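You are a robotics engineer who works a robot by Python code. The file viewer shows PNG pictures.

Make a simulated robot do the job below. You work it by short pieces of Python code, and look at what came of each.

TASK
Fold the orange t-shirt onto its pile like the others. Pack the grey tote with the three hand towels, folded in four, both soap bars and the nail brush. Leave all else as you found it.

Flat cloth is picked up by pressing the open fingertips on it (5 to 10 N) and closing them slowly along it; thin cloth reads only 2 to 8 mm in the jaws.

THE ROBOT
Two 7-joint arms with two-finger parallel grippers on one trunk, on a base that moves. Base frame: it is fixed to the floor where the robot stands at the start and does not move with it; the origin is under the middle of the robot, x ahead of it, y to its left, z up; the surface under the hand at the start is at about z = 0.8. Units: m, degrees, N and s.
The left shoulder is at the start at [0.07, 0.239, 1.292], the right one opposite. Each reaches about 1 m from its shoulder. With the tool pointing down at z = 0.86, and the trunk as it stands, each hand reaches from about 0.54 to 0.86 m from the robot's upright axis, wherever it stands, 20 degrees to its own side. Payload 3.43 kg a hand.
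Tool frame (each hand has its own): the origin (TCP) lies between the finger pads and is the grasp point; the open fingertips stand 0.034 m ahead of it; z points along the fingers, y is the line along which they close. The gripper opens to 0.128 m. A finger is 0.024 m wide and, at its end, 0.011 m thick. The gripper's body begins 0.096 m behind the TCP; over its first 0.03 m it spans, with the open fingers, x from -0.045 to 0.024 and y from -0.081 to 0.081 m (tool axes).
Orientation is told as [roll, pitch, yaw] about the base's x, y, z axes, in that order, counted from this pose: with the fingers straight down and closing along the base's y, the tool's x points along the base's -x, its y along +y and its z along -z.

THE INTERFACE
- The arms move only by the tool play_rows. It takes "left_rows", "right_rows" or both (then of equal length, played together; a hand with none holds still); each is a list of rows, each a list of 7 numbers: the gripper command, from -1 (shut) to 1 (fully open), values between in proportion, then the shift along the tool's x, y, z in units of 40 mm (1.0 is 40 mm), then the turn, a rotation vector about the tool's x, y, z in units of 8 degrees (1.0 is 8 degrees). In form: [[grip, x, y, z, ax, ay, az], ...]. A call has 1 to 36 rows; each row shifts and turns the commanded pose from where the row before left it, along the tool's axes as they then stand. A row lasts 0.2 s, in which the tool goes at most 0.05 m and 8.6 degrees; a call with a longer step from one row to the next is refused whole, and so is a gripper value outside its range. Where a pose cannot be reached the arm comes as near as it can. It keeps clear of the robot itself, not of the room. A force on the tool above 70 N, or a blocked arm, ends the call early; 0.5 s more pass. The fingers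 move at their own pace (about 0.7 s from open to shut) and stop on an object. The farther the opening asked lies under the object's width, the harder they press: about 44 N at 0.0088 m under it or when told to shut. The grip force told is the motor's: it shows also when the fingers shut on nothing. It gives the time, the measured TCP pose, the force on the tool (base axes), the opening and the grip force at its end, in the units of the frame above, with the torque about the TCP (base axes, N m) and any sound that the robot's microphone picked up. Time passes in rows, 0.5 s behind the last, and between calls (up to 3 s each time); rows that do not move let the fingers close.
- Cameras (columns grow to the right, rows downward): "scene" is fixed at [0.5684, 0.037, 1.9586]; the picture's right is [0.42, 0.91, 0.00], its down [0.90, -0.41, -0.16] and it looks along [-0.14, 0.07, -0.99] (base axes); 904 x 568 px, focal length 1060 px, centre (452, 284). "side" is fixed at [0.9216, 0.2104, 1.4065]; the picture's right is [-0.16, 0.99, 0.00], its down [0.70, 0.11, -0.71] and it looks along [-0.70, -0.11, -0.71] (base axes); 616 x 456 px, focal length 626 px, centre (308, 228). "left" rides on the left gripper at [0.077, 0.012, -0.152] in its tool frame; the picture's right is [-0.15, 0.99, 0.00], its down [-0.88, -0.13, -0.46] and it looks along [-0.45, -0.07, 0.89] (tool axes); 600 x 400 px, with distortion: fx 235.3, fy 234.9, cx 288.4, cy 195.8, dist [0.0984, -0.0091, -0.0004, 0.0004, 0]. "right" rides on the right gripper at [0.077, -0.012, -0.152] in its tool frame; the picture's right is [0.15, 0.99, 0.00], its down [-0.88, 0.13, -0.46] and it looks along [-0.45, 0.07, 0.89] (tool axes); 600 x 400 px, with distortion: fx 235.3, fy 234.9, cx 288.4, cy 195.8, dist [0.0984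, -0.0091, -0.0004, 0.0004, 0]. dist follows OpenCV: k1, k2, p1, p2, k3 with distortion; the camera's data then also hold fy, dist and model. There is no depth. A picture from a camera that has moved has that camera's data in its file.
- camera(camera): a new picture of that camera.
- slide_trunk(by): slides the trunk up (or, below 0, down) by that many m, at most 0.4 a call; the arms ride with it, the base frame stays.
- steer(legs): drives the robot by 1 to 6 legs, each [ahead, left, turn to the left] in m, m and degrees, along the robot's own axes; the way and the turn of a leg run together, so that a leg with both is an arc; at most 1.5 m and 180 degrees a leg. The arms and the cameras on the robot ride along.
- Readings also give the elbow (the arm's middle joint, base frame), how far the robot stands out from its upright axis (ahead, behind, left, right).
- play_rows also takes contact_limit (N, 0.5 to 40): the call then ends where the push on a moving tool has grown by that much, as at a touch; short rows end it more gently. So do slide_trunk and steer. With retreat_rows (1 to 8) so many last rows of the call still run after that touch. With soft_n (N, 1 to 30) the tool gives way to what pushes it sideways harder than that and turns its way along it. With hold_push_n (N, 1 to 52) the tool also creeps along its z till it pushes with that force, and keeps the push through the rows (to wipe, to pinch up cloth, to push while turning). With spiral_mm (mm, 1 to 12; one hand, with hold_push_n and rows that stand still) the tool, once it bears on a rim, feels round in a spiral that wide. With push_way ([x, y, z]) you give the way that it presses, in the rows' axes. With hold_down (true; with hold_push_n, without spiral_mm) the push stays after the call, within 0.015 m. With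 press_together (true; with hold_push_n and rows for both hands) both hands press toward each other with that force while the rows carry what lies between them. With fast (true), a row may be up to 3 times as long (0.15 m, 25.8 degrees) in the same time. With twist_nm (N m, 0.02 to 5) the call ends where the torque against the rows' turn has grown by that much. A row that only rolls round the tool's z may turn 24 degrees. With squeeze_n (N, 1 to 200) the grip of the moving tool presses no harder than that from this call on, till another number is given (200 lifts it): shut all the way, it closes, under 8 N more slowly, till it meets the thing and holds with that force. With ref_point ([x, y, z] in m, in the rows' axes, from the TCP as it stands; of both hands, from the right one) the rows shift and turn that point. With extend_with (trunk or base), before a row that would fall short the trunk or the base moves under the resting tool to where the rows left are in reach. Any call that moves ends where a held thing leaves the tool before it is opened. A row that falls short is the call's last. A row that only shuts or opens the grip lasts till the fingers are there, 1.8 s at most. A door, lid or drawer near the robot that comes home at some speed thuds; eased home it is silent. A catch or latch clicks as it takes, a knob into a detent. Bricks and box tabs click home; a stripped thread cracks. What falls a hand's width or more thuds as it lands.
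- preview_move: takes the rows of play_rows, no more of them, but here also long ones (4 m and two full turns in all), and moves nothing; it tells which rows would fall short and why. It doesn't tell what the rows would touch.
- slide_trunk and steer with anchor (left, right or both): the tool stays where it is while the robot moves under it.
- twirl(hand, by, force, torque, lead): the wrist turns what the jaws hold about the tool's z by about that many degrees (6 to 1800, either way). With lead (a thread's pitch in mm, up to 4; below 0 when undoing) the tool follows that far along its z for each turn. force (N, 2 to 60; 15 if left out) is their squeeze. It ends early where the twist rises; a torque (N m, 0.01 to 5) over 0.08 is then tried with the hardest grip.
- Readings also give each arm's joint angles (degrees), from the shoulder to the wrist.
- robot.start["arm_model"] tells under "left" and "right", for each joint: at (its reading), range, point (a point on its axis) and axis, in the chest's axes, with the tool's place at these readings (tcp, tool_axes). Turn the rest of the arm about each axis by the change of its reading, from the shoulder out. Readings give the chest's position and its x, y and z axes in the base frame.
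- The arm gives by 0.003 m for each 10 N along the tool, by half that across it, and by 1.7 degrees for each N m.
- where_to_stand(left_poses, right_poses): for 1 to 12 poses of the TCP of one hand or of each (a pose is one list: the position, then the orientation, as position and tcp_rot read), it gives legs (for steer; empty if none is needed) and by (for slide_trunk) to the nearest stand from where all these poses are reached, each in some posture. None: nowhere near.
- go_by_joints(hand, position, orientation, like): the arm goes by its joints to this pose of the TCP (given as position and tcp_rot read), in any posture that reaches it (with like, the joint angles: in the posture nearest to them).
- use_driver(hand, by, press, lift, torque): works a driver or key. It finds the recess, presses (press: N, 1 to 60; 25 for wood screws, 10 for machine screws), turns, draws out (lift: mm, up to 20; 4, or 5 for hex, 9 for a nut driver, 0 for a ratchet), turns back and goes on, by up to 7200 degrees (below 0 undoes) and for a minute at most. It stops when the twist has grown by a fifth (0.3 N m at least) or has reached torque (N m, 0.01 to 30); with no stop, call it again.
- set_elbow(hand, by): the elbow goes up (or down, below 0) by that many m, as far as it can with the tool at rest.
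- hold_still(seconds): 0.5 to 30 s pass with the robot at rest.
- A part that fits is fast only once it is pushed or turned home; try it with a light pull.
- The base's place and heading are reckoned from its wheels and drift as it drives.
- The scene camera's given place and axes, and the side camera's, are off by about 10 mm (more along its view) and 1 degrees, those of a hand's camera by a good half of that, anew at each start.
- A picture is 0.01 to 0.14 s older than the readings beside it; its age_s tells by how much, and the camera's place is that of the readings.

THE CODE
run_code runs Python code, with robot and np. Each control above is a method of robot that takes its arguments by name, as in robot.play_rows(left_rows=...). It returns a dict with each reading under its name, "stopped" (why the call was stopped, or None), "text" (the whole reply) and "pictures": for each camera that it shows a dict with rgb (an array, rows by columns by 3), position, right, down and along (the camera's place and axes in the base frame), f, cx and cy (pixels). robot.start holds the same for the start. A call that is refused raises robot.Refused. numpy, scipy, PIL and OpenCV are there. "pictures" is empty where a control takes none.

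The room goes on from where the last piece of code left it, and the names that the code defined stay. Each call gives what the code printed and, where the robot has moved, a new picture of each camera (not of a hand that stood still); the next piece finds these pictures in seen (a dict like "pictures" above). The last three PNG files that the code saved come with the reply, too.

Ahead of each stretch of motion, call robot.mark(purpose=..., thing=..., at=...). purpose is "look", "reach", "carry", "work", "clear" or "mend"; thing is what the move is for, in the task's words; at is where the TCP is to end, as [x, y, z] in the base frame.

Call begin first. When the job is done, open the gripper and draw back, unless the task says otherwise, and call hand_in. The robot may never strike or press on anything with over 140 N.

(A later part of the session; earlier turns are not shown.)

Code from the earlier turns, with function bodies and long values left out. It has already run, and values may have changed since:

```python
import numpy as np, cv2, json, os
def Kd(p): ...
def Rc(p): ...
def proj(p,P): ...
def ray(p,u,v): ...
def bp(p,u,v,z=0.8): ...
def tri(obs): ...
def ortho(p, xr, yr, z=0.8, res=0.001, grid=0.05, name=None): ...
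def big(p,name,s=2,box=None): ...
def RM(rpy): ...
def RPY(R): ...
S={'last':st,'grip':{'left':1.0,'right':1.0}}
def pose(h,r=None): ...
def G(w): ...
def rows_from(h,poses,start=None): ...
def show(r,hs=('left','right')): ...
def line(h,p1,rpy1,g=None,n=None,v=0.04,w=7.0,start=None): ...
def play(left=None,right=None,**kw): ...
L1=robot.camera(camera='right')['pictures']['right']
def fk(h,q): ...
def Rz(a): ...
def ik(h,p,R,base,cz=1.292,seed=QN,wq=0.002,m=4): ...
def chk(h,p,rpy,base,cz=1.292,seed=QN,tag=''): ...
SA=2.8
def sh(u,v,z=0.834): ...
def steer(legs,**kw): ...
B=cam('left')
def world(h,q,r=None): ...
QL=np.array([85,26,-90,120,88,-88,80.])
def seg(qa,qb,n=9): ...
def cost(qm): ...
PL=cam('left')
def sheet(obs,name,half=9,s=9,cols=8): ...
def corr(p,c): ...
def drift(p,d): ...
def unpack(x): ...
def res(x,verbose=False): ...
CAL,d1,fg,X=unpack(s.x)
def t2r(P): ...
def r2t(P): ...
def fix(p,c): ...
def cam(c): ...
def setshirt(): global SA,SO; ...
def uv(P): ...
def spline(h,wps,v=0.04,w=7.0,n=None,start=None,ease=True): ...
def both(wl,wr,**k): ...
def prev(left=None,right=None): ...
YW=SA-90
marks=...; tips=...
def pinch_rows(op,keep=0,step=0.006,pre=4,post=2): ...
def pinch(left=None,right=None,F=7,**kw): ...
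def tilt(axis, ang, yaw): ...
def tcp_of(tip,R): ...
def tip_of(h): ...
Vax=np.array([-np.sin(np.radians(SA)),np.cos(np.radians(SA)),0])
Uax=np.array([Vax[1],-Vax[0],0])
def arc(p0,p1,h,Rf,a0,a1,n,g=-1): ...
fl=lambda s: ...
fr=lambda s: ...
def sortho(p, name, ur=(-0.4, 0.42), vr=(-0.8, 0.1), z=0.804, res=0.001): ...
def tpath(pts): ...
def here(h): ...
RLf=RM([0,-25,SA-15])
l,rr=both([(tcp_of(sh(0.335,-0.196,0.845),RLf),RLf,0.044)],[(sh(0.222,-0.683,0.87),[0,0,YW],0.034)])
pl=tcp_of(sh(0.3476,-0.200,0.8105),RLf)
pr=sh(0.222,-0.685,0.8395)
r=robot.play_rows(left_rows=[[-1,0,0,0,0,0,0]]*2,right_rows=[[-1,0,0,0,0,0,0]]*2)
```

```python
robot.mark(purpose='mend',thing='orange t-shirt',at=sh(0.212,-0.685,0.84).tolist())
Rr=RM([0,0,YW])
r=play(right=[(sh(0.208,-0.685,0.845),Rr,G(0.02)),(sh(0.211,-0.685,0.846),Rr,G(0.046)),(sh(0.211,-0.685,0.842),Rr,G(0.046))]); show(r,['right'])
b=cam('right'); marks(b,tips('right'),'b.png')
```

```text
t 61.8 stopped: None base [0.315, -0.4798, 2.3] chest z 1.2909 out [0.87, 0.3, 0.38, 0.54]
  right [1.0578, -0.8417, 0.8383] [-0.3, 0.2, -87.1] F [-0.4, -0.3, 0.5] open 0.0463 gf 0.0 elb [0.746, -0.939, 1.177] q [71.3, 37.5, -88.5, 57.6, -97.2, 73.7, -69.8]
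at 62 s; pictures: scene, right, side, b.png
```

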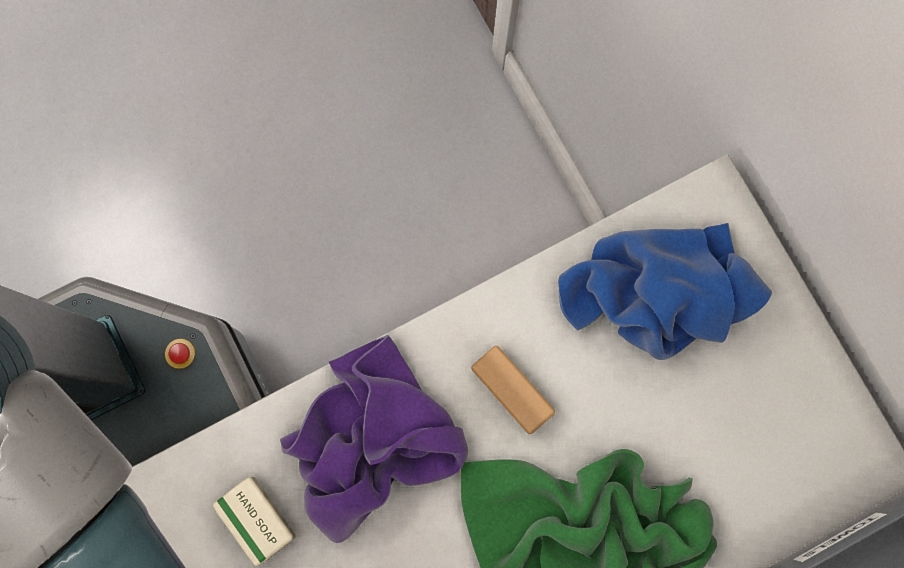

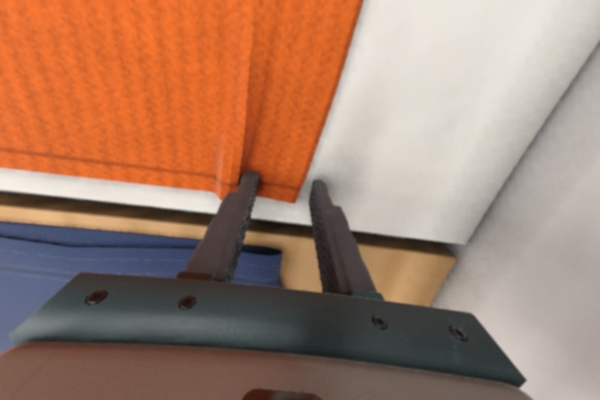

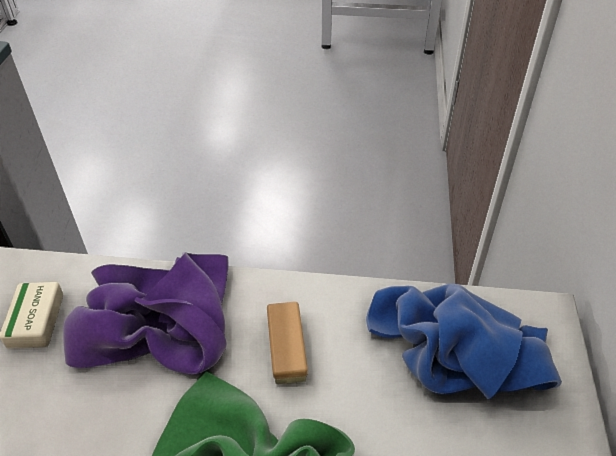

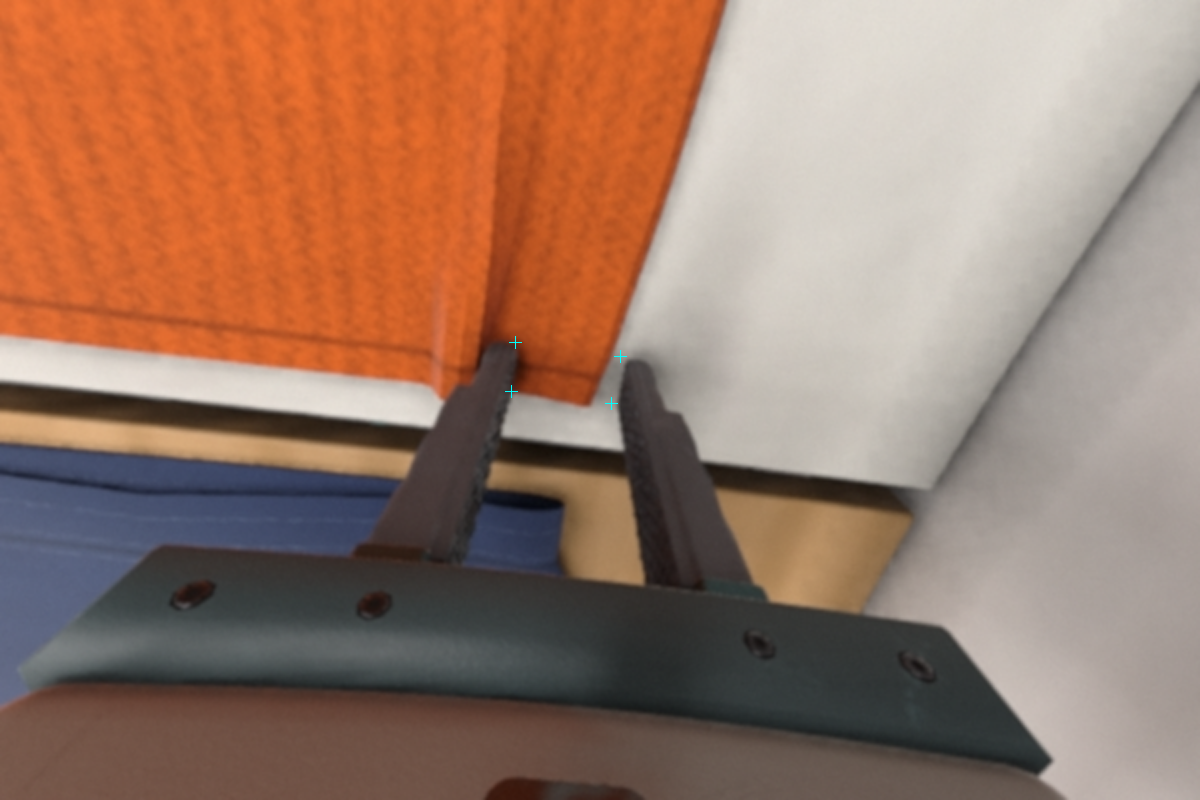

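```python
print(uv(bp(b,295,202,0.802)),uv(bp(b,222,190,0.81)))
r=play(right=[(sh(0.203,-0.683,0.850),Rr,G(0.046)),(sh(0.192,-0.682,0.848),Rr,G(0.046)),(sh(0.192,-0.682,0.840),Rr,G(0.046))]); show(r,['right'])
def pinch_rows(op,keep=0,step=0.006,pre=4,post=2,last=0.012):
    rows=[[G(op),0,0,0,0,0,0] for _ in range(pre)]; n=int(np.ceil((op-last)/step)); w=op
    for k in range(1,n+1):
        w2=op-(op-last)*k/n; rows.append([G(w2),0,keep*(w-w2)/2/0.04,0,0,0,0]); w=w2
    rows.append([-1,0,keep*(last-0.003)/2/0.04,0,0,0,0])
    return rows+[[-1,0,0,0,0,0,0] for _ in range(post)]
r=pinch(right=pinch_rows(0.046,0,pre=5),F=8); show(r)
big(cam('right'),'b.png',4,(170,60,420,260))
```

```text
[ 0.2241 -0.7   ] [ 0.1592 -0.6932]
t 62.7 stopped: None base [0.3151, -0.4798, 2.3] chest z 1.2909 out [0.87, 0.3, 0.38, 0.56]
  right [1.0391, -0.8378, 0.8402] [0.1, 0.0, -87.0] F [-0.6, -0.4, 0.1] open 0.0463 gf 0.0 elb [0.734, -0.957, 1.179] q [71.1, 40.5, -89.0, 64.7, -98.6, 73.4, -65.3]
t 72.1 stopped: None base [0.3151, -0.4798, 2.3] chest z 1.2909 out [0.87, 0.3, 0.38, 0.56]
  left [1.1562, -0.3459, 0.8379] [-0.1, -25.1, -12.0] F [-0.6, -2.0, 6.2] open 0.0035 gf 29.7 elb [0.778, -0.16, 1.159] q [72.2, 12.7, -94.3, 49.5, 68.5, -50.0, 31.0]
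  right [1.0395, -0.8381, 0.8373] [-0.3, -0.2, -87.1] F [-1.3, -1.2, 8.1] open 0.0049 gf 12.2 elb [0.736, -0.954, 1.177] q [70.8, 39.9, -89.0, 63.6, -98.5, 73.5, -65.8]
at 72 s; pictures: scene, right, side, b.png
```

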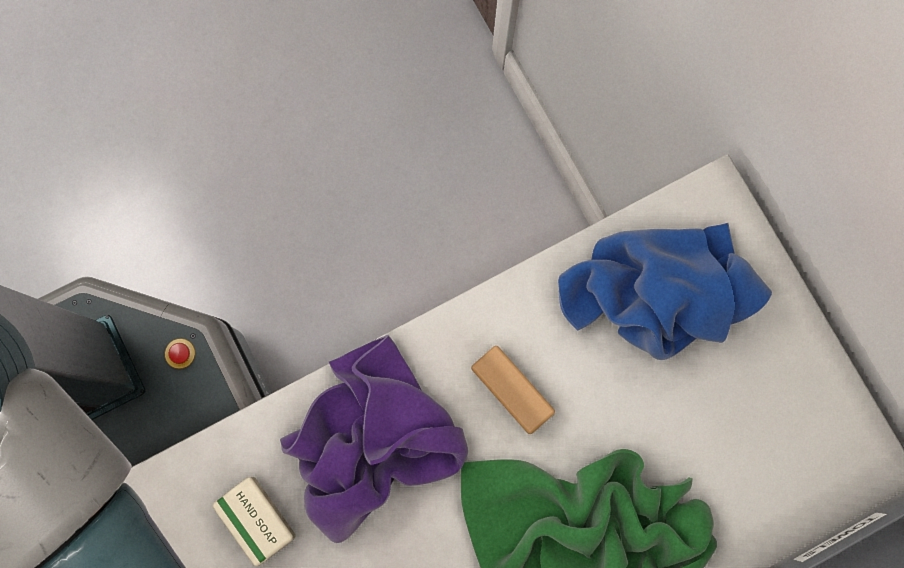

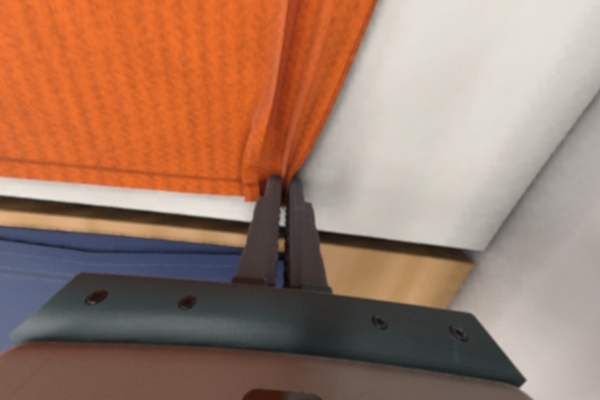

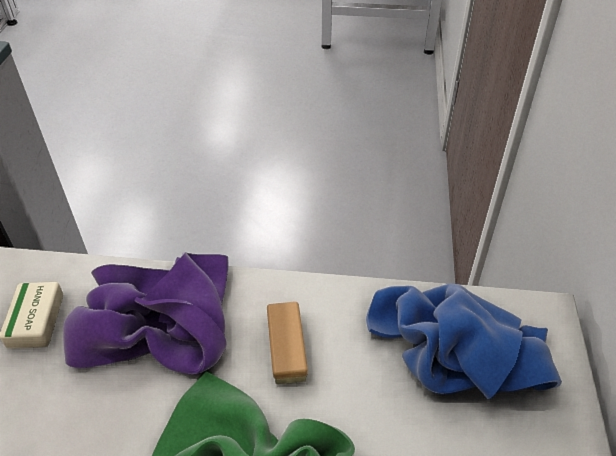

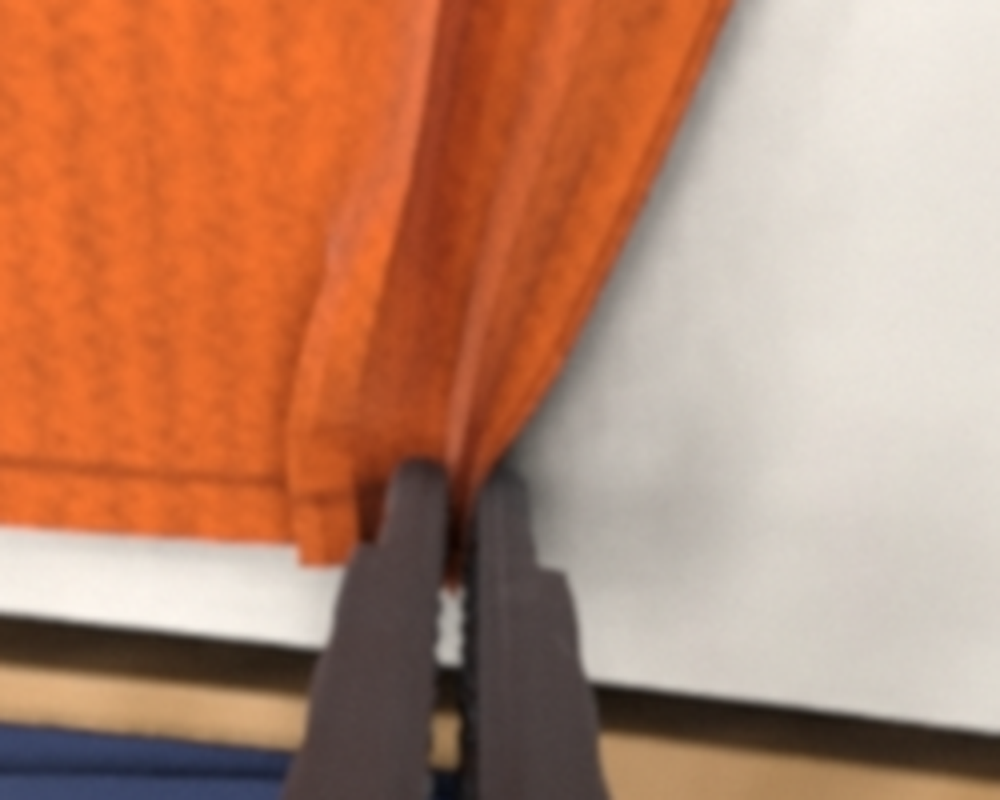

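```python
l0,r0=tip_of('left')+[0,0,0.002],tip_of('right')+[0,0,0.002]
l1,r1=sh(-0.035,-0.200,0.826),sh(0.078,-0.683,0.820)
fl=lambda s: RM([0,-25-25*s,SA-15+25*s]); fr=lambda s: tilt(Vax,-38*s,YW)
prev(arc(l0,l1,0.155,fl,0,180,18),arc(r0,r1,0.052,fr,0,180,18))
robot.mark(purpose='work',thing='orange t-shirt',at=tcp_of(l1,fl(1)).tolist())
r=play(arc(l0,l1,0.155,fl,0,60,6),arc(r0,r1,0.052,fr,0,60,6)); show(r)
```

```text
every row is in reach
t 74.0 stopped: None base [0.3151, -0.4798, 2.3] chest z 1.2902 out [0.77, 0.3, 0.48, 0.64]
  left [1.057, -0.3528, 0.9727] [0.1, -33.0, -4.0] F [-0.3, -1.3, 1.0] open 0.0035 gf 29.8 elb [0.759, -0.053, 1.229] q [81.5, 27.7, -95.4, 95.2, 49.8, -67.9, 70.9]
  right [1.0034, -0.8401, 0.8826] [12.9, 0.2, -87.1] F [0.1, 0.2, 0.8] open 0.0048 gf 12.0 elb [0.676, -1.03, 1.2] q [71.2, 53.2, -88.4, 90.2, -110.1, 66.3, -49.7]
at 74 s; pictures: scene, right, left, side
```

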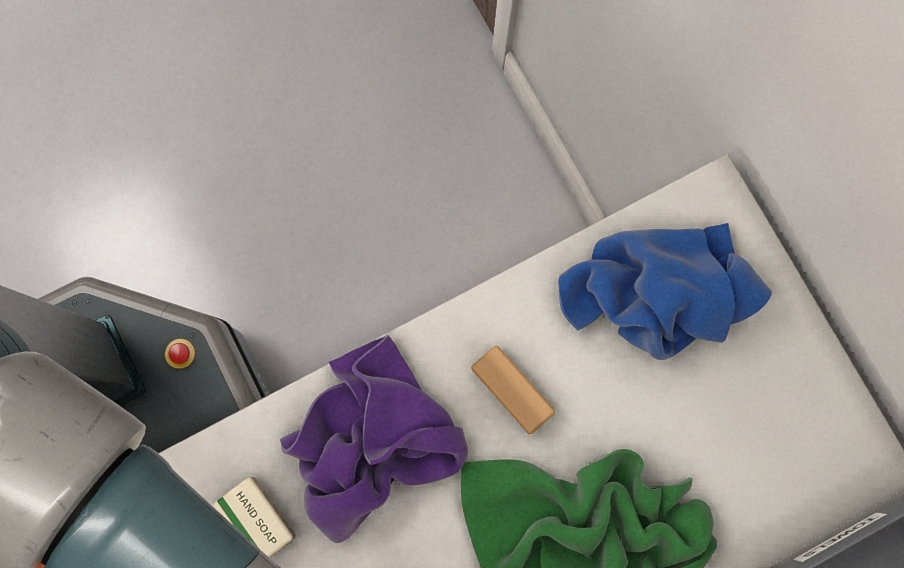

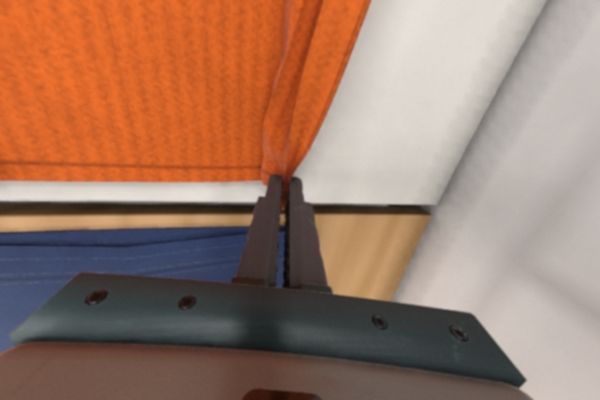

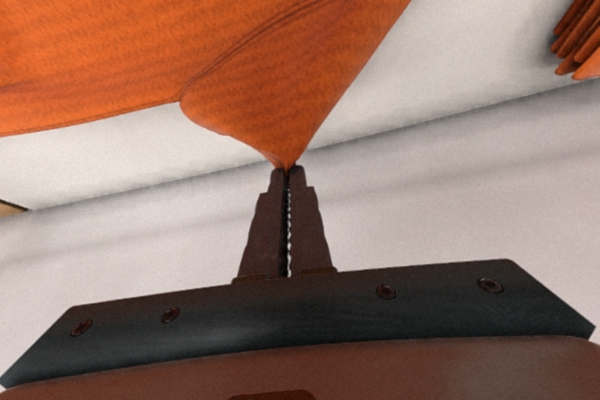

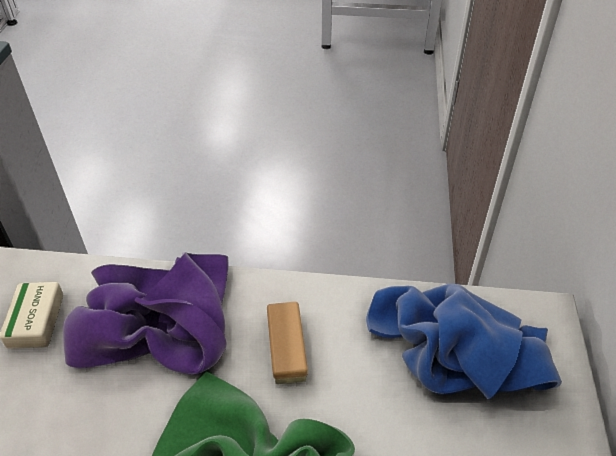

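```python
r=play(arc(l0,l1,0.155,fl,60,168,13),arc(r0,r1,0.052,fr,60,168,13)); show(r)
a=cam('left');b=cam('right')
sortho(a,'a.png',(-0.2,0.4),(-0.7,0.1),res=0.0008); sortho(b,'b.png',(-0.2,0.3),(-0.8,-0.45),res=0.0006);
```

```text
t 78.5 stopped: None base [0.3151, -0.4798, 2.3] chest z 1.2904 out [0.61, 0.3, 0.44, 0.7]
  left [0.7682, -0.3745, 0.879] [0.5, -48.4, 10.8] F [-0.1, -0.4, 1.7] open 0.0034 gf 29.6 elb [0.724, -0.1, 1.08] q [60.9, 20.9, -113.7, 133.2, 6.8, -115.3, 120.2]
  right [0.9069, -0.8465, 0.8592] [35.3, -0.2, -87.3] F [1.0, 1.6, 3.0] open 0.0045 gf 10.9 elb [0.571, -1.094, 1.1821] q [55.6, 67.7, -88.1, 117.4, -152.4, 53.4, -18.6]
at 78 s; pictures: scene, right, left, side, a.png, b.png
```

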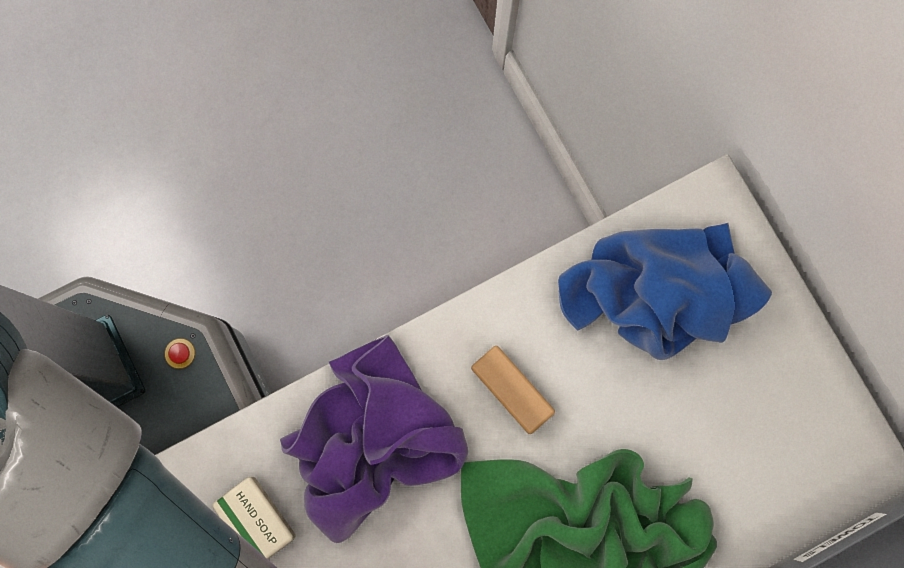

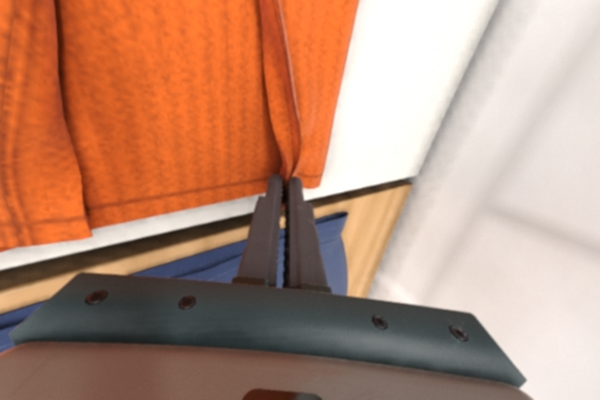

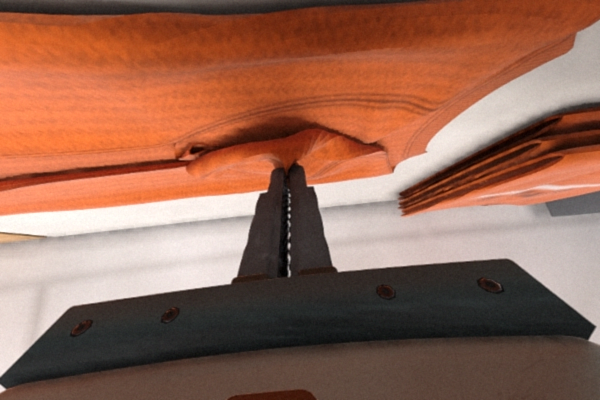

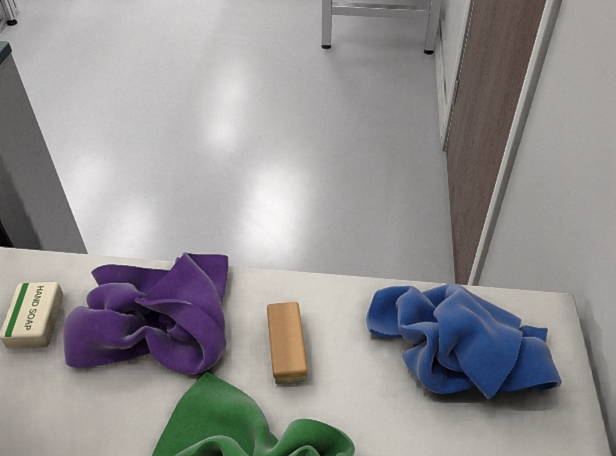

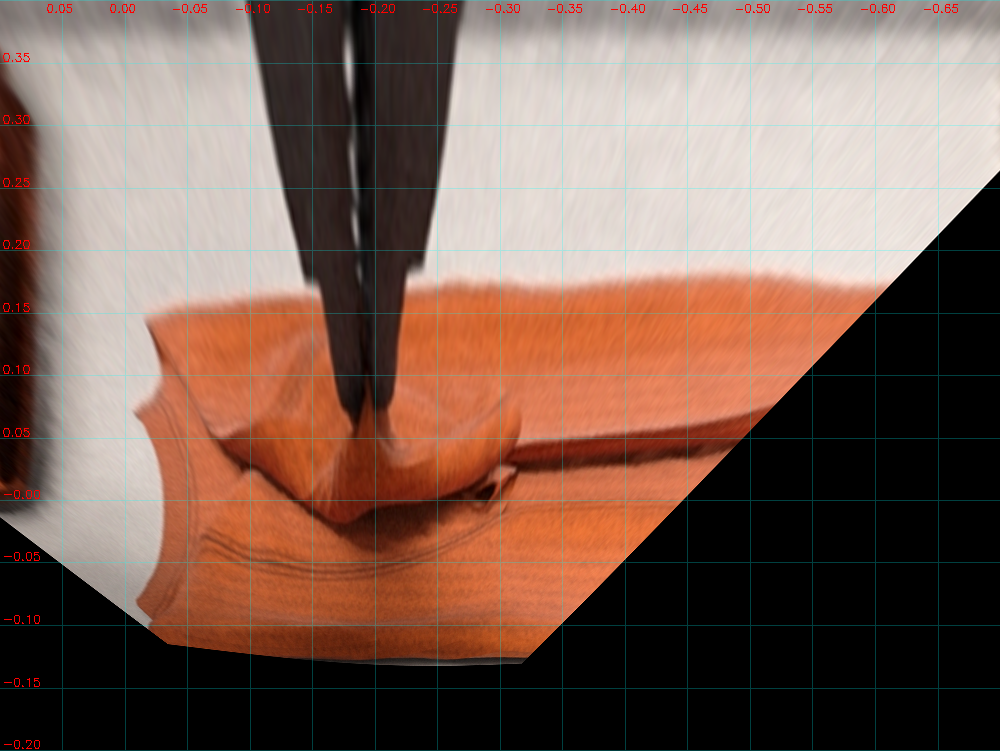

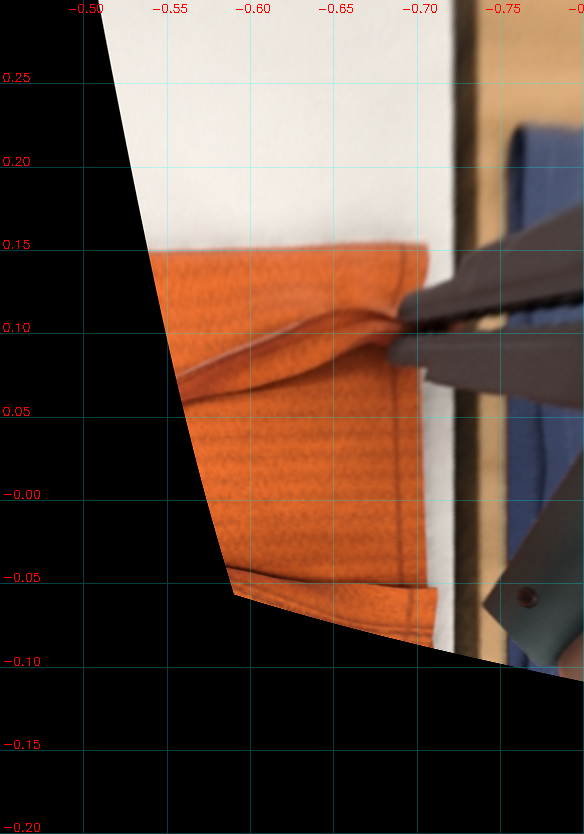

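```python
Rl1=RM([0,-44,SA+10]); Rr1=tilt(Vax,-38,YW)
l=tpath([here('left'),(sh(-0.038,-0.200,0.832),Rl1,0,2),(sh(-0.040,-0.200,0.832),Rl1,0.03,2),(sh(-0.070,-0.200,0.834),RM([0,-34,SA+8]),0.03,2),(sh(-0.09,-0.200,0.84),RM([0,-26,SA+6]),0.03,2),(sh(-0.07,-0.23,0.96),RM([0,-12,SA]),0.05,4)])
rr=tpath([here('right'),(sh(0.071,-0.683,0.822),Rr1,0,2),(sh(0.069,-0.683,0.822),Rr1,0.018,2),(sh(0.045,-0.683,0.816),tilt(Vax,-24,YW),0.018,2),(sh(0.015,-0.683,0.813),tilt(Vax,-10,YW),0.018,2),(sh(-0.02,-0.62,0.96),tilt(Vax,0,YW),0.05,4)])
if prev(l,rr):
    robot.mark(purpose='work',thing='orange t-shirt',at=l[1][0].tolist())
    r=play(l[:2],rr[:2])
    robot.mark(purpose='clear',thing='orange t-shirt',at=l[-1][0].tolist())
    r=play(l[2:],rr[2:]); show(r)
    a=cam('left');b=cam('right')
    sortho(a,'a.png',(-0.25,0.3),(-0.7,0.1),res=0.0008,z=0.808); sortho(b,'b.png',(-0.25,0.3),(-0.8,-0.35),res=0.0007,z=0.808);
```

```text
every row is in reach
t 82.1 stopped: None base [0.315, -0.4798, 2.3] chest z 1.291 out [0.56, 0.3, 0.46, 0.68]
  left [0.748, -0.401, 0.9936] [0.0, -11.7, 2.7] F [-0.4, -0.4, 0.3] open 0.0504 gf 0.0 elb [0.763, -0.072, 1.203] q [77.2, 25.0, -88.8, 134.8, 67.4, -98.9, 108.2]
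  right [0.825, -0.7871, 0.9942] [-0.3, -0.1, -87.2] F [-0.5, -0.4, -1.1] open 0.0505 gf 0.2 elb [0.638, -1.069, 1.249] q [78.8, 61.6, -85.9, 122.1, -97.6, 88.2, -30.1]
at 82 s; pictures: scene, right, left, side, a.png, b.png
```

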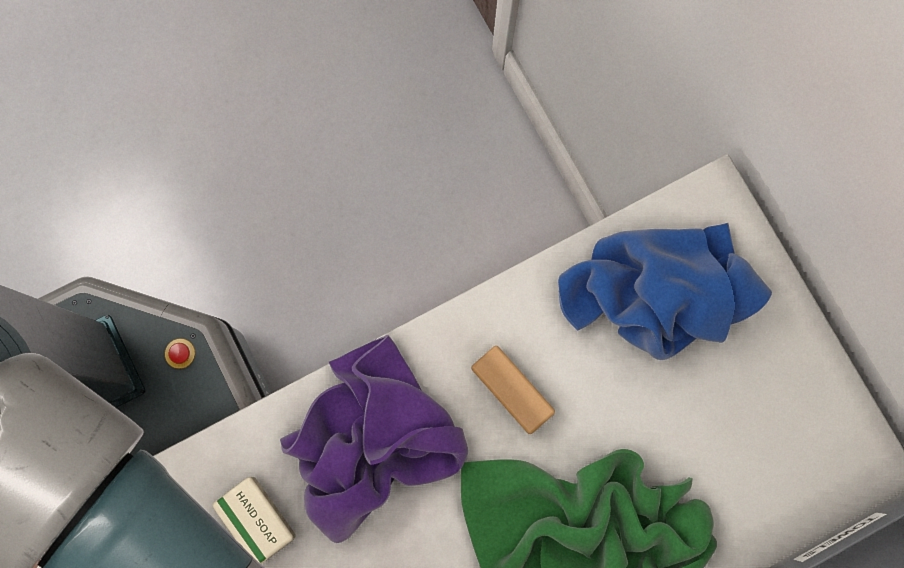

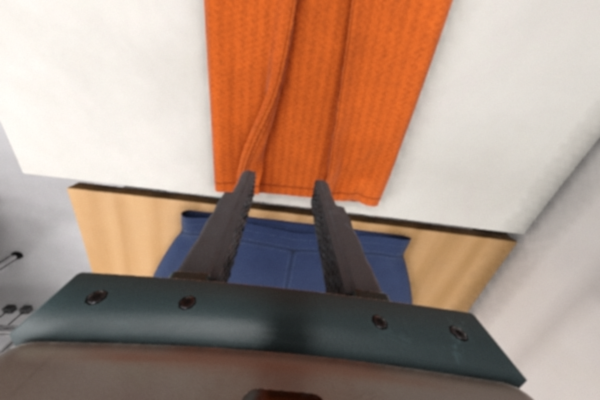

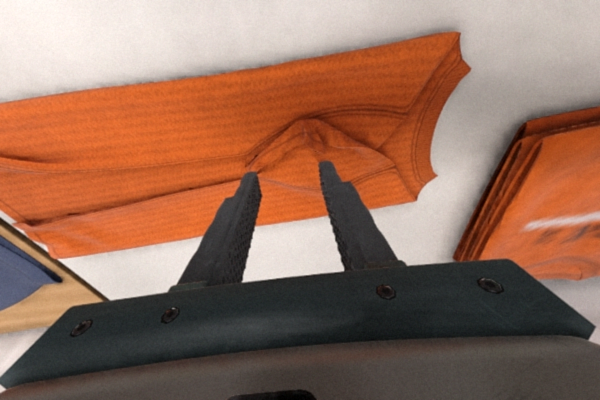

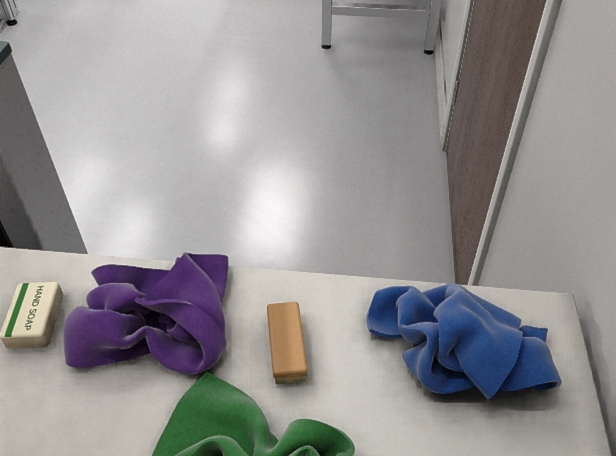

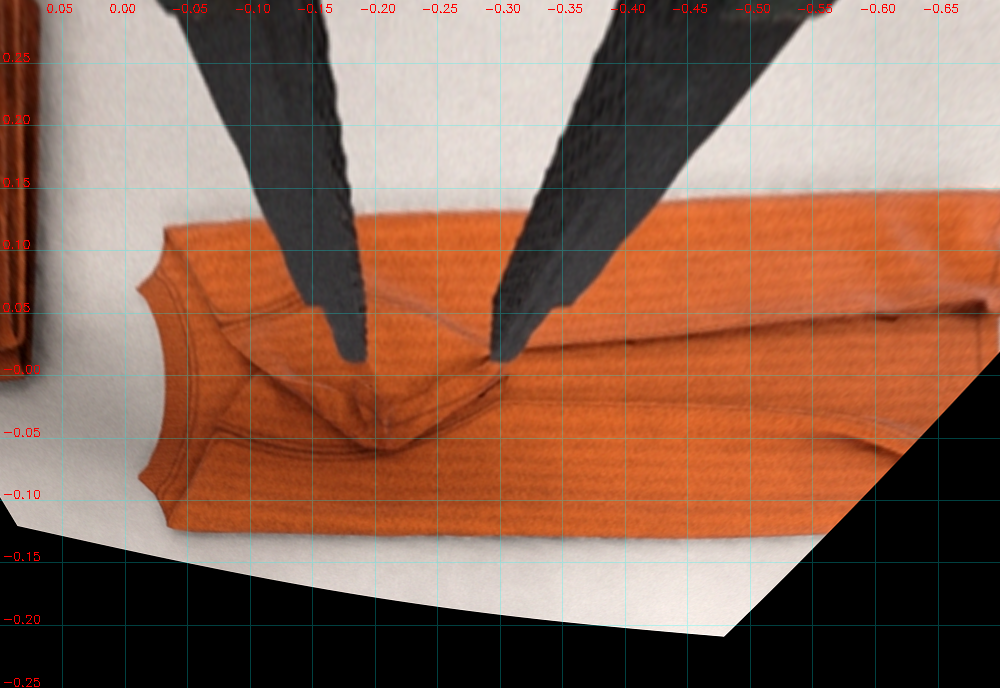

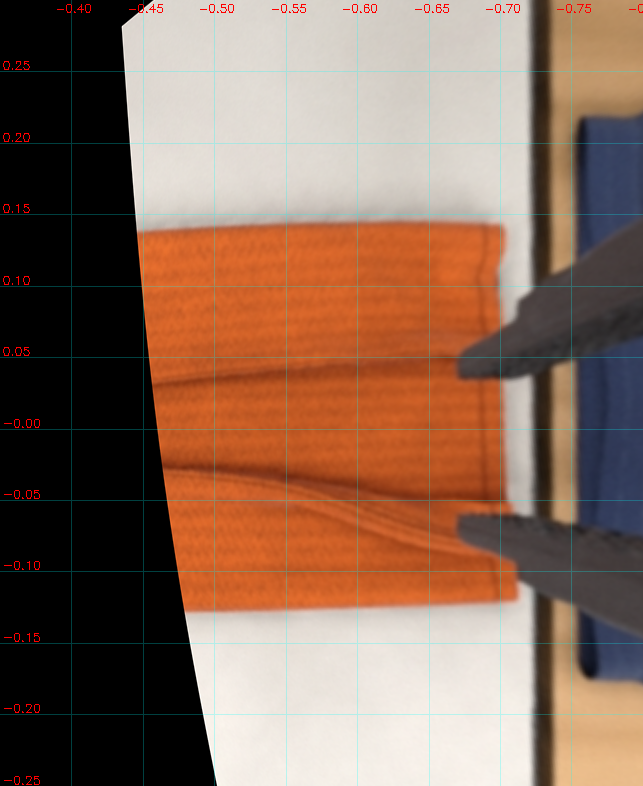

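```python
L1c=drift(corr(L1,CAL['right']),[0,0,0]); PLc=drift(corr(PL,CAL['left']),d1); Bc=drift(corr(B,CAL['left']),d1); ac=drift(a,d1)
big(PL,'a.png',4,(170,0,430,270)); big(a,'b.png',5,(400,80,600,300)); big(a,'c.png',4,(220,20,490,260))
```

```text
at 82 s; pictures: a.png, b.png, c.png
```

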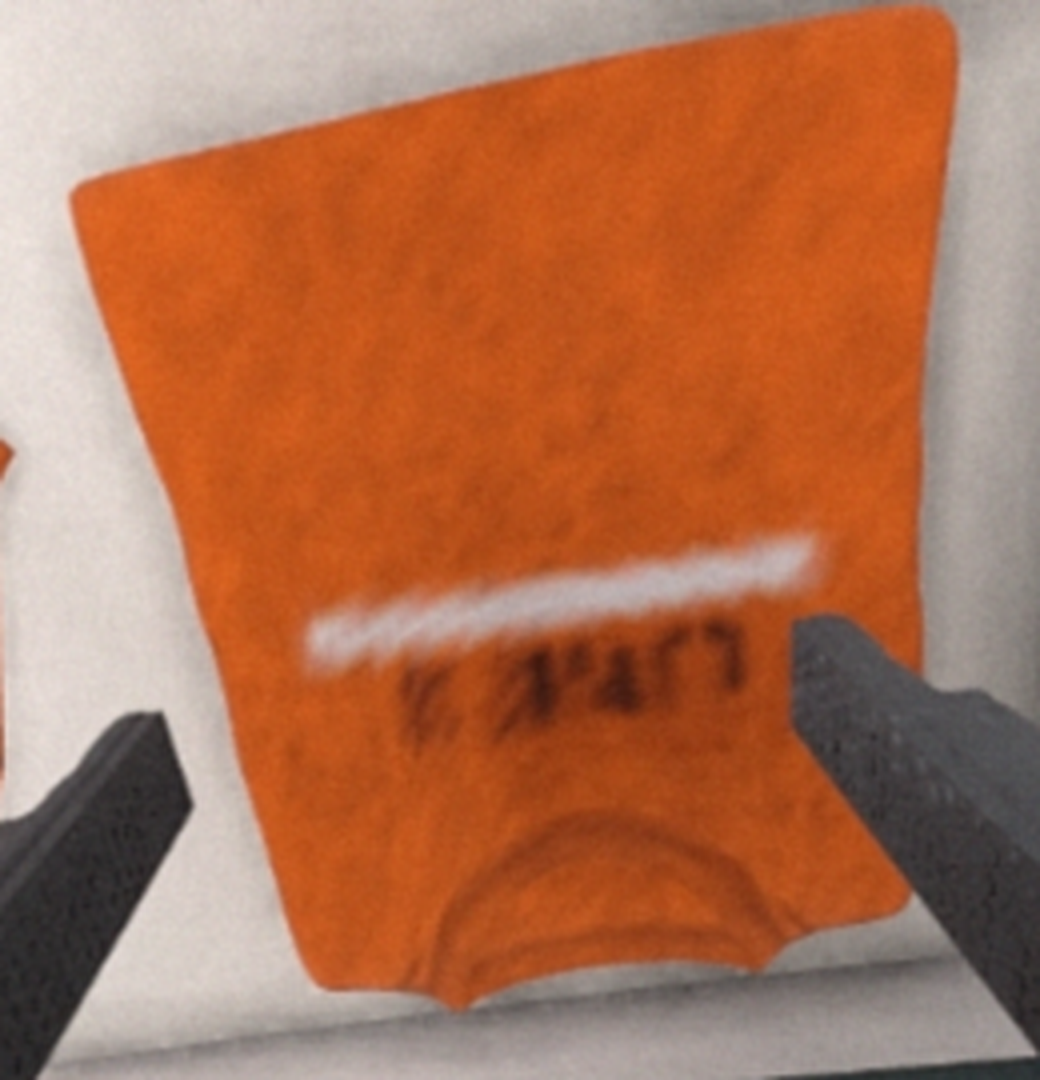

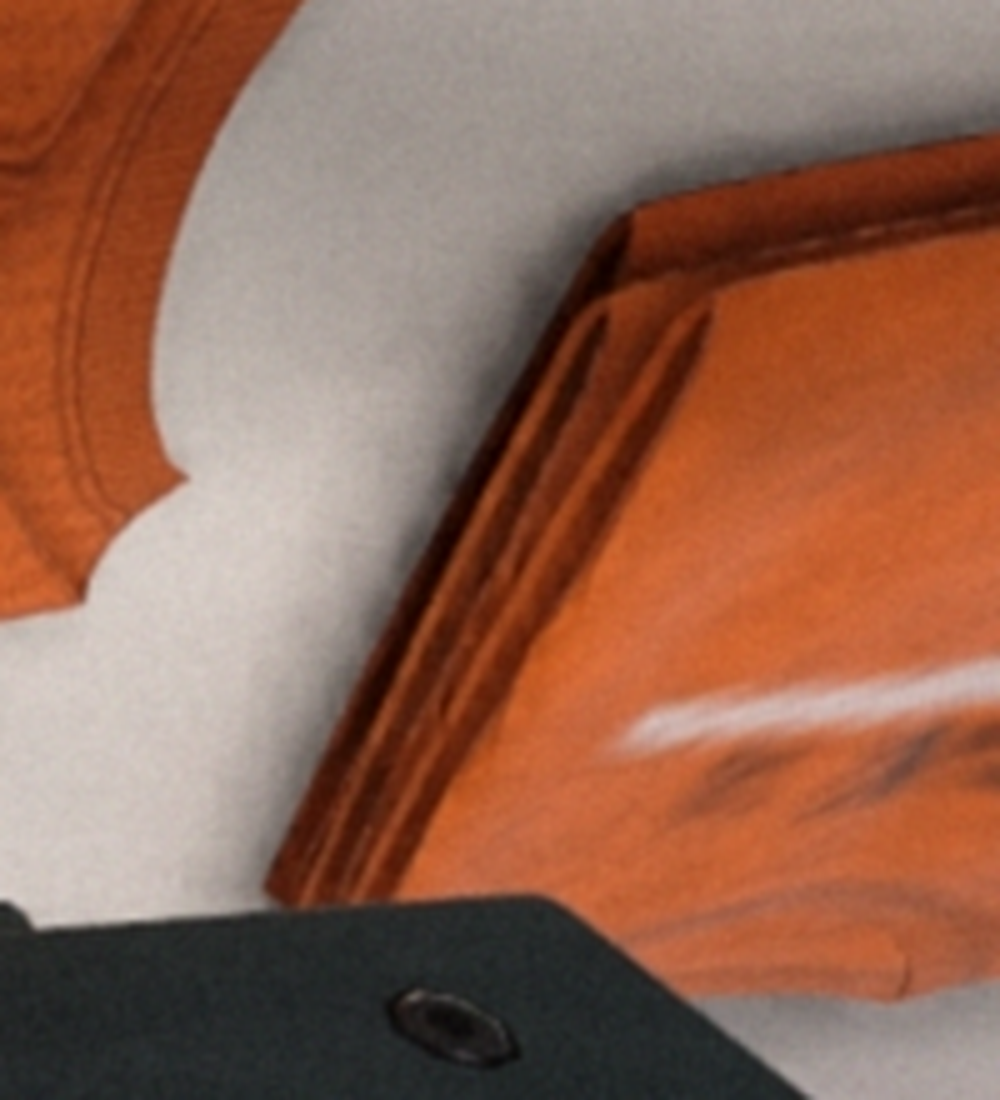

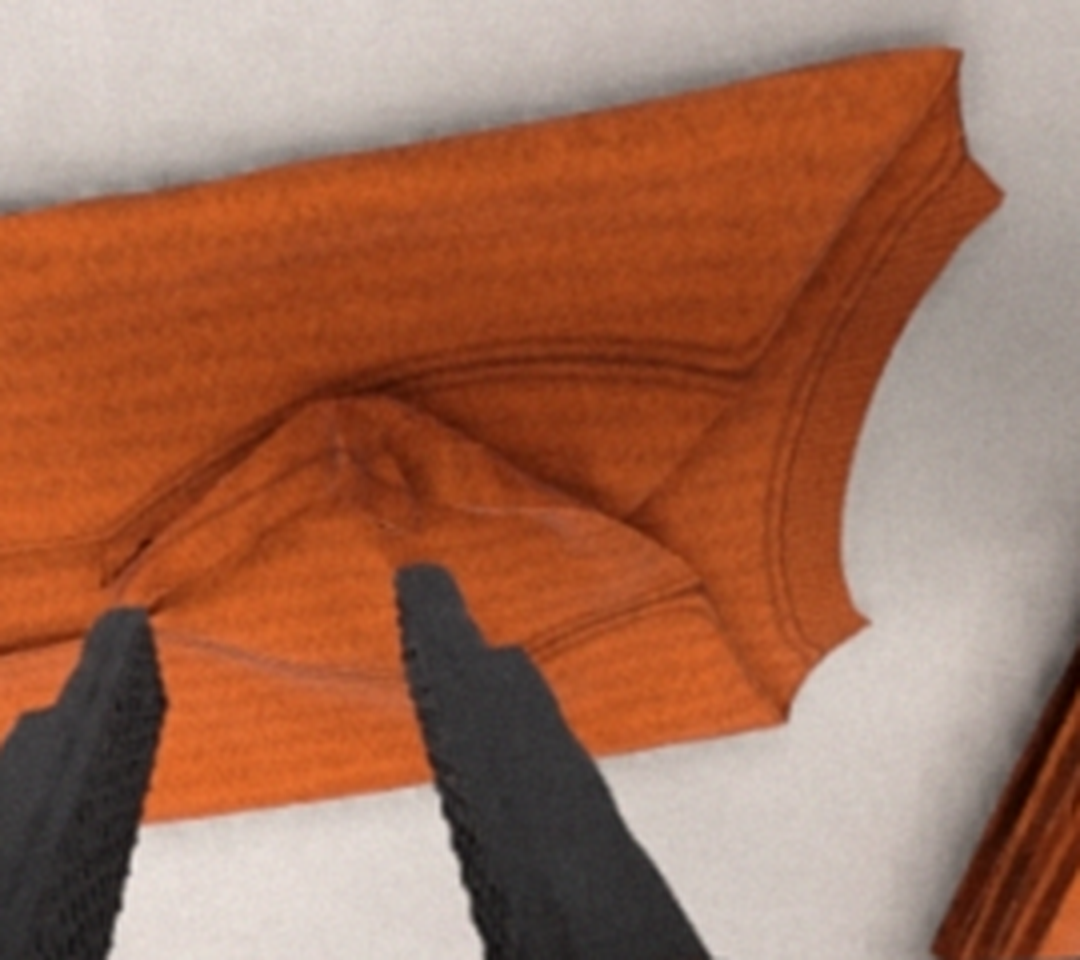

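```python
print(tri([(PLc,188,47),(ac,543,139),(L1c,349,166)]))
print(tri([(PLc,188,47),(ac,543,139)]))
print(tri([(PLc,360.3,243),(ac,580,280)]))
print(tri([(PLc,248,161),(ac,526,228)]))
print(tri([(PLc,373,140),(L1c,415,212.5)]))
for z in (0.84,0.85,0.86):
    pts=[bp(PLc,*q,z) for q in ((187.5,46),(409,1),(248,247),(399,227),(284.5,252.5),(360.3,243))]
    print(z,[p[:2].round(3) for p in pts],np.linalg.norm(pts[0]-pts[1]).round(3),np.linalg.norm(pts[2]-pts[3]).round(3),np.linalg.norm(pts[4]-pts[5]).round(3))
for n,q in dict(shN=(460,32.5),kN=(471,69),kF=(437.5,176),shF=(417,200.5)).items(): print(n,uv(bp(a,*q,0.802 if n[0]=='k' else 0.806)))
```

```text
(array([ 0.8188, -0.1073,  0.849 ]), [0.0038708692282736234, 0.00213821891881519, 0.005764209705754312])
(array([ 0.8175, -0.1042,  0.8481]), [0.0005767045674425029, 0.000576704567442861])
(array([1.1566, 0.127 , 0.8426]), [0.0017765290332021596, 0.0017765290332022866])
(array([ 0.9692, -0.0567,  0.8569]), [0.0012592354092939922, 0.0012592354092939])
(array([0.9556, 0.1355, 0.8561]), [0.0009397168614500154, 0.0009397168614503075])
0.84 [array([ 0.815, -0.107]), array([0.802, 0.168]), array([ 1.149, -0.092]), array([1.13 , 0.196]), array([ 1.17 , -0.022]), array([1.161, 0.127])] 0.275 0.288 0.149
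0.85 [array([ 0.816, -0.104]), array([0.804, 0.164]), array([ 1.141, -0.089]), array([1.122, 0.191]), array([ 1.162, -0.021]), array([1.153, 0.124])] 0.267 0.281 0.145
0.86 [array([ 0.817, -0.1  ]), array([0.805, 0.16 ]), array([ 1.133, -0.086]), array([1.115, 0.186]), array([ 1.153, -0.02 ]), array([1.144, 0.121])] 0.26 0.273 0.141
shN [-0.1203 -0.0322]
kN [-0.0797 -0.0055]
kF [ 0.0754 -0.0038]
shF [ 0.1206 -0.0283]
at 82 s; pictures: none, as the robot has not moved
```

```python
def segd(a,b,c,d):
    s=np.linspace(0,1,12)[:,None]; P=a+(b-a)*s; Q=c+(d-c)*s
    return np.linalg.norm(P[:,None]-Q[None],axis=2).min()
def caps(h,q,base,cz):
    B=Rz(base[2]); c=np.array([base[0],base[1],cz])+B@np.array([0.0065,0.004,0])
    a,A,pts,_=fk(h,q); a=B@a+c;A=B@A;pts=pts@B.T+c
    return [(pts[1],pts[3],0.065),(pts[3],pts[5],0.058),(pts[5],a-0.15*A[:,2],0.05),(a-0.112*A[:,2]-0.06*A[:,1],a-0.112*A[:,2]+0.06*A[:,1],0.035),(a-0.15*A[:,2],a-0.155*A[:,2]+0.085*A[:,0],0.025)]
QR=np.array([78,45,-90,100,-100,85,-100.])
def chk2(pl,Rl,pr,Rr,base,cz=1.291,tag='',sl=QL,sr=QR):
    ql,el,al,El=ik('left',pl,Rl,base,cz,sl); qr,er,ar,Er=ik('right',pr,Rr,base,cz,sr)
    gap=min(segd(a,b,c,d)-r1-r2 for a,b,r1 in caps('left',ql,base,cz) for c,d,r2 in caps('right',qr,base,cz))
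    print(tag,base,'L',ql.round(0),'e%.3f'%el,'elb',El.round(2),'| R',qr.round(0),'e%.3f'%er,'gap %.3f'%gap); return ql,qr
Rv=RM([0,0,SA])
for b1 in ((0.315,-0.48,-22),(0.315,-0.48,-28)):
    chk2(sh(0.12,-0.669,0.836),Rv,sh(-0.101,-0.669,0.836),Rv,b1,tag='hem')
    chk2(sh(0.115,-0.40,1.08),Rv,sh(-0.101,-0.40,1.08),Rv,b1,tag='apex')
Rt=tilt(Uax,-22,SA); print(Rt[:,2])
for b2 in ((0.30,-0.28,-5),(0.28,-0.30,-10),(0.30,-0.33,0)):
    chk2(sh(0.115,-0.40,1.08),Rv,sh(-0.101,-0.40,1.08),Rv,b2,tag='apex')
    chk2(tcp_of(sh(0.105,-0.088,0.83),Rt),Rt,tcp_of(sh(-0.105,-0.088,0.83),Rt),Rt,b2,tag='collar')
    chk2(sh(0.10,-0.325,0.845),Rv,sh(-0.10,-0.325,0.845),Rv,b2,tag='foldend')
```

```text
hem (0.315, -0.48, -22) L [ 72. -18. -94.  17.  84. -74.  61.] e0.000 elb [ 0.76 -0.57  1.17] | R [  71.   38.  -99.  107. -111.   75. -132.] e0.000 gap 0.061
apex (0.315, -0.48, -22) L [ 91.  34. -88.  99.  92. -93.  90.] e0.000 elb [ 0.9  -0.23  1.3 ] | R [ 90.   7. -86. 117. -88.  94. -95.] e0.000 gap 0.056
hem (0.315, -0.48, -28) L [ 73.  -2. -94.  40.  82. -75.  75.] e0.000 elb [ 0.83 -0.53  1.17] | R [  72.   30.  -99.  102. -109.   76. -135.] e0.000 gap 0.061
apex (0.315, -0.48, -28) L [ 91.  42. -87. 105.  92. -93.  93.] e0.000 elb [ 0.92 -0.22  1.3 ] | R [  90.    1.  -86.  112.  -88.   94. -100.] e0.000 gap 0.056
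[ 0.0189 -0.3741 -0.9272]
apex (0.3, -0.28, -5) L [ 92. -19. -90.  42.  92. -88.  69.] e0.009 elb [ 0.77 -0.25  1.31] | R [  89.   56.  -84.  131.  -87.   94. -112.] e0.000 gap 0.050
collar (0.3, -0.28, -5) L [ 67.  35. -88.  94.  79. -60.  66.] e0.000 elb [0.75 0.14 1.15] | R [  71.   -5. -104.  100. -107.  103.  -79.] e0.000 gap 0.050
foldend (0.3, -0.28, -5) L [ 73. -12. -97.  49.  79. -77.  71.] e0.000 elb [ 0.77 -0.2   1.17] | R [  68.   43.  -99.  123. -117.   80. -104.] e0.000 gap 0.040
apex (0.28, -0.3, -10) L [ 92. -13. -88.  42.  90. -92.  68.] e0.000 elb [ 0.77 -0.27  1.31] | R [  89.   45.  -85.  124.  -87.   94. -113.] e0.000 gap 0.056
collar (0.28, -0.3, -10) L [ 67.  42. -88.  95.  82. -58.  64.] e0.000 elb [0.75 0.13 1.16] | R [  71.  -12. -105.   90. -107.  102.  -86.] e0.000 gap 0.050
foldend (0.28, -0.3, -10) L [ 74.  -2. -96.  56.  79. -77.  73.] e0.000 elb [ 0.79 -0.19  1.17] | R [  69.   33.  -99.  116. -114.   80. -107.] e0.000 gap 0.040
apex (0.3, -0.33, 0) L [ 93. -19. -90.  46.  92. -89.  68.] e0.006 elb [ 0.76 -0.26  1.31] | R [  89.   55.  -84.  136.  -86.   94. -102.] e0.000 gap 0.051
collar (0.3, -0.33, 0) L [ 68.  33. -88.  91.  82. -61.  59.] e0.000 elb [0.72 0.12 1.15] | R [  71.   -6. -103.   96. -105.  103.  -77.] e0.000 gap 0.050
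foldend (0.3, -0.33, 0) L [ 73. -11. -97.  53.  79. -77.  69.] e0.000 elb [ 0.77 -0.2   1.17] | R [  66.   42.  -98.  125. -119.   81.  -96.] e0.000 gap 0.040
at 82 s; pictures: none, as the robot has not moved
```

```python
robot.mark(purpose='reach',thing='orange t-shirt',at=sh(0.118,-0.669,0.84).tolist())
r=steer([[0,0,-30]]); show(r)
l,rr=both([(sh(0.06,-0.52,0.99),[0,-3,SA-8],0.046),(sh(0.118,-0.665,0.885),Rv,0.046)],[(sh(-0.13,-0.72,0.96),[0,0,-40],0.046),(sh(-0.101,-0.665,0.885),Rv,0.046)])
print([ (round(np.linalg.norm(x[0]-y[0]),2)) for x,y in zip(l,rr)])
ok=prev(l,rr)
```

```text
t 83.8 stopped: None base [0.3183, -0.4821, -28.0] chest z 1.2911 out [0.56, 0.3, 0.46, 0.68]
  left [0.7293, -0.63, 0.9937] [0.1, -11.7, -27.5] F [-0.5, -0.5, 0.6] open 0.0504 gf 0.0 elb [0.908, -0.352, 1.203] q [77.2, 25.1, -88.9, 134.8, 67.3, -98.9, 108.2]
  right [0.6011, -1.0022, 0.9939] [-0.2, 0.0, -117.5] F [-0.2, 0.3, -0.1] open 0.0505 gf 0.0 elb [0.298, -1.151, 1.249] q [78.8, 61.6, -85.8, 122.0, -97.5, 88.1, -30.1]
[np.float64(0.39), np.float64(0.38), np.float64(0.38), np.float64(0.37), np.float64(0.36), np.float64(0.35), np.float64(0.34), np.float64(0.33), np.float64(0.32), np.float64(0.31), np.float64(0.29), np.float64(0.28), np.float64(0.27), np.float64(0.26), np.float64(0.25), np.float64(0.24), np.float64(0.23), np.float64(0.23), np.float64(0.22), np.float64(0.22)]
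every row is in reach
at 84 s; pictures: scene, right, left, side
```

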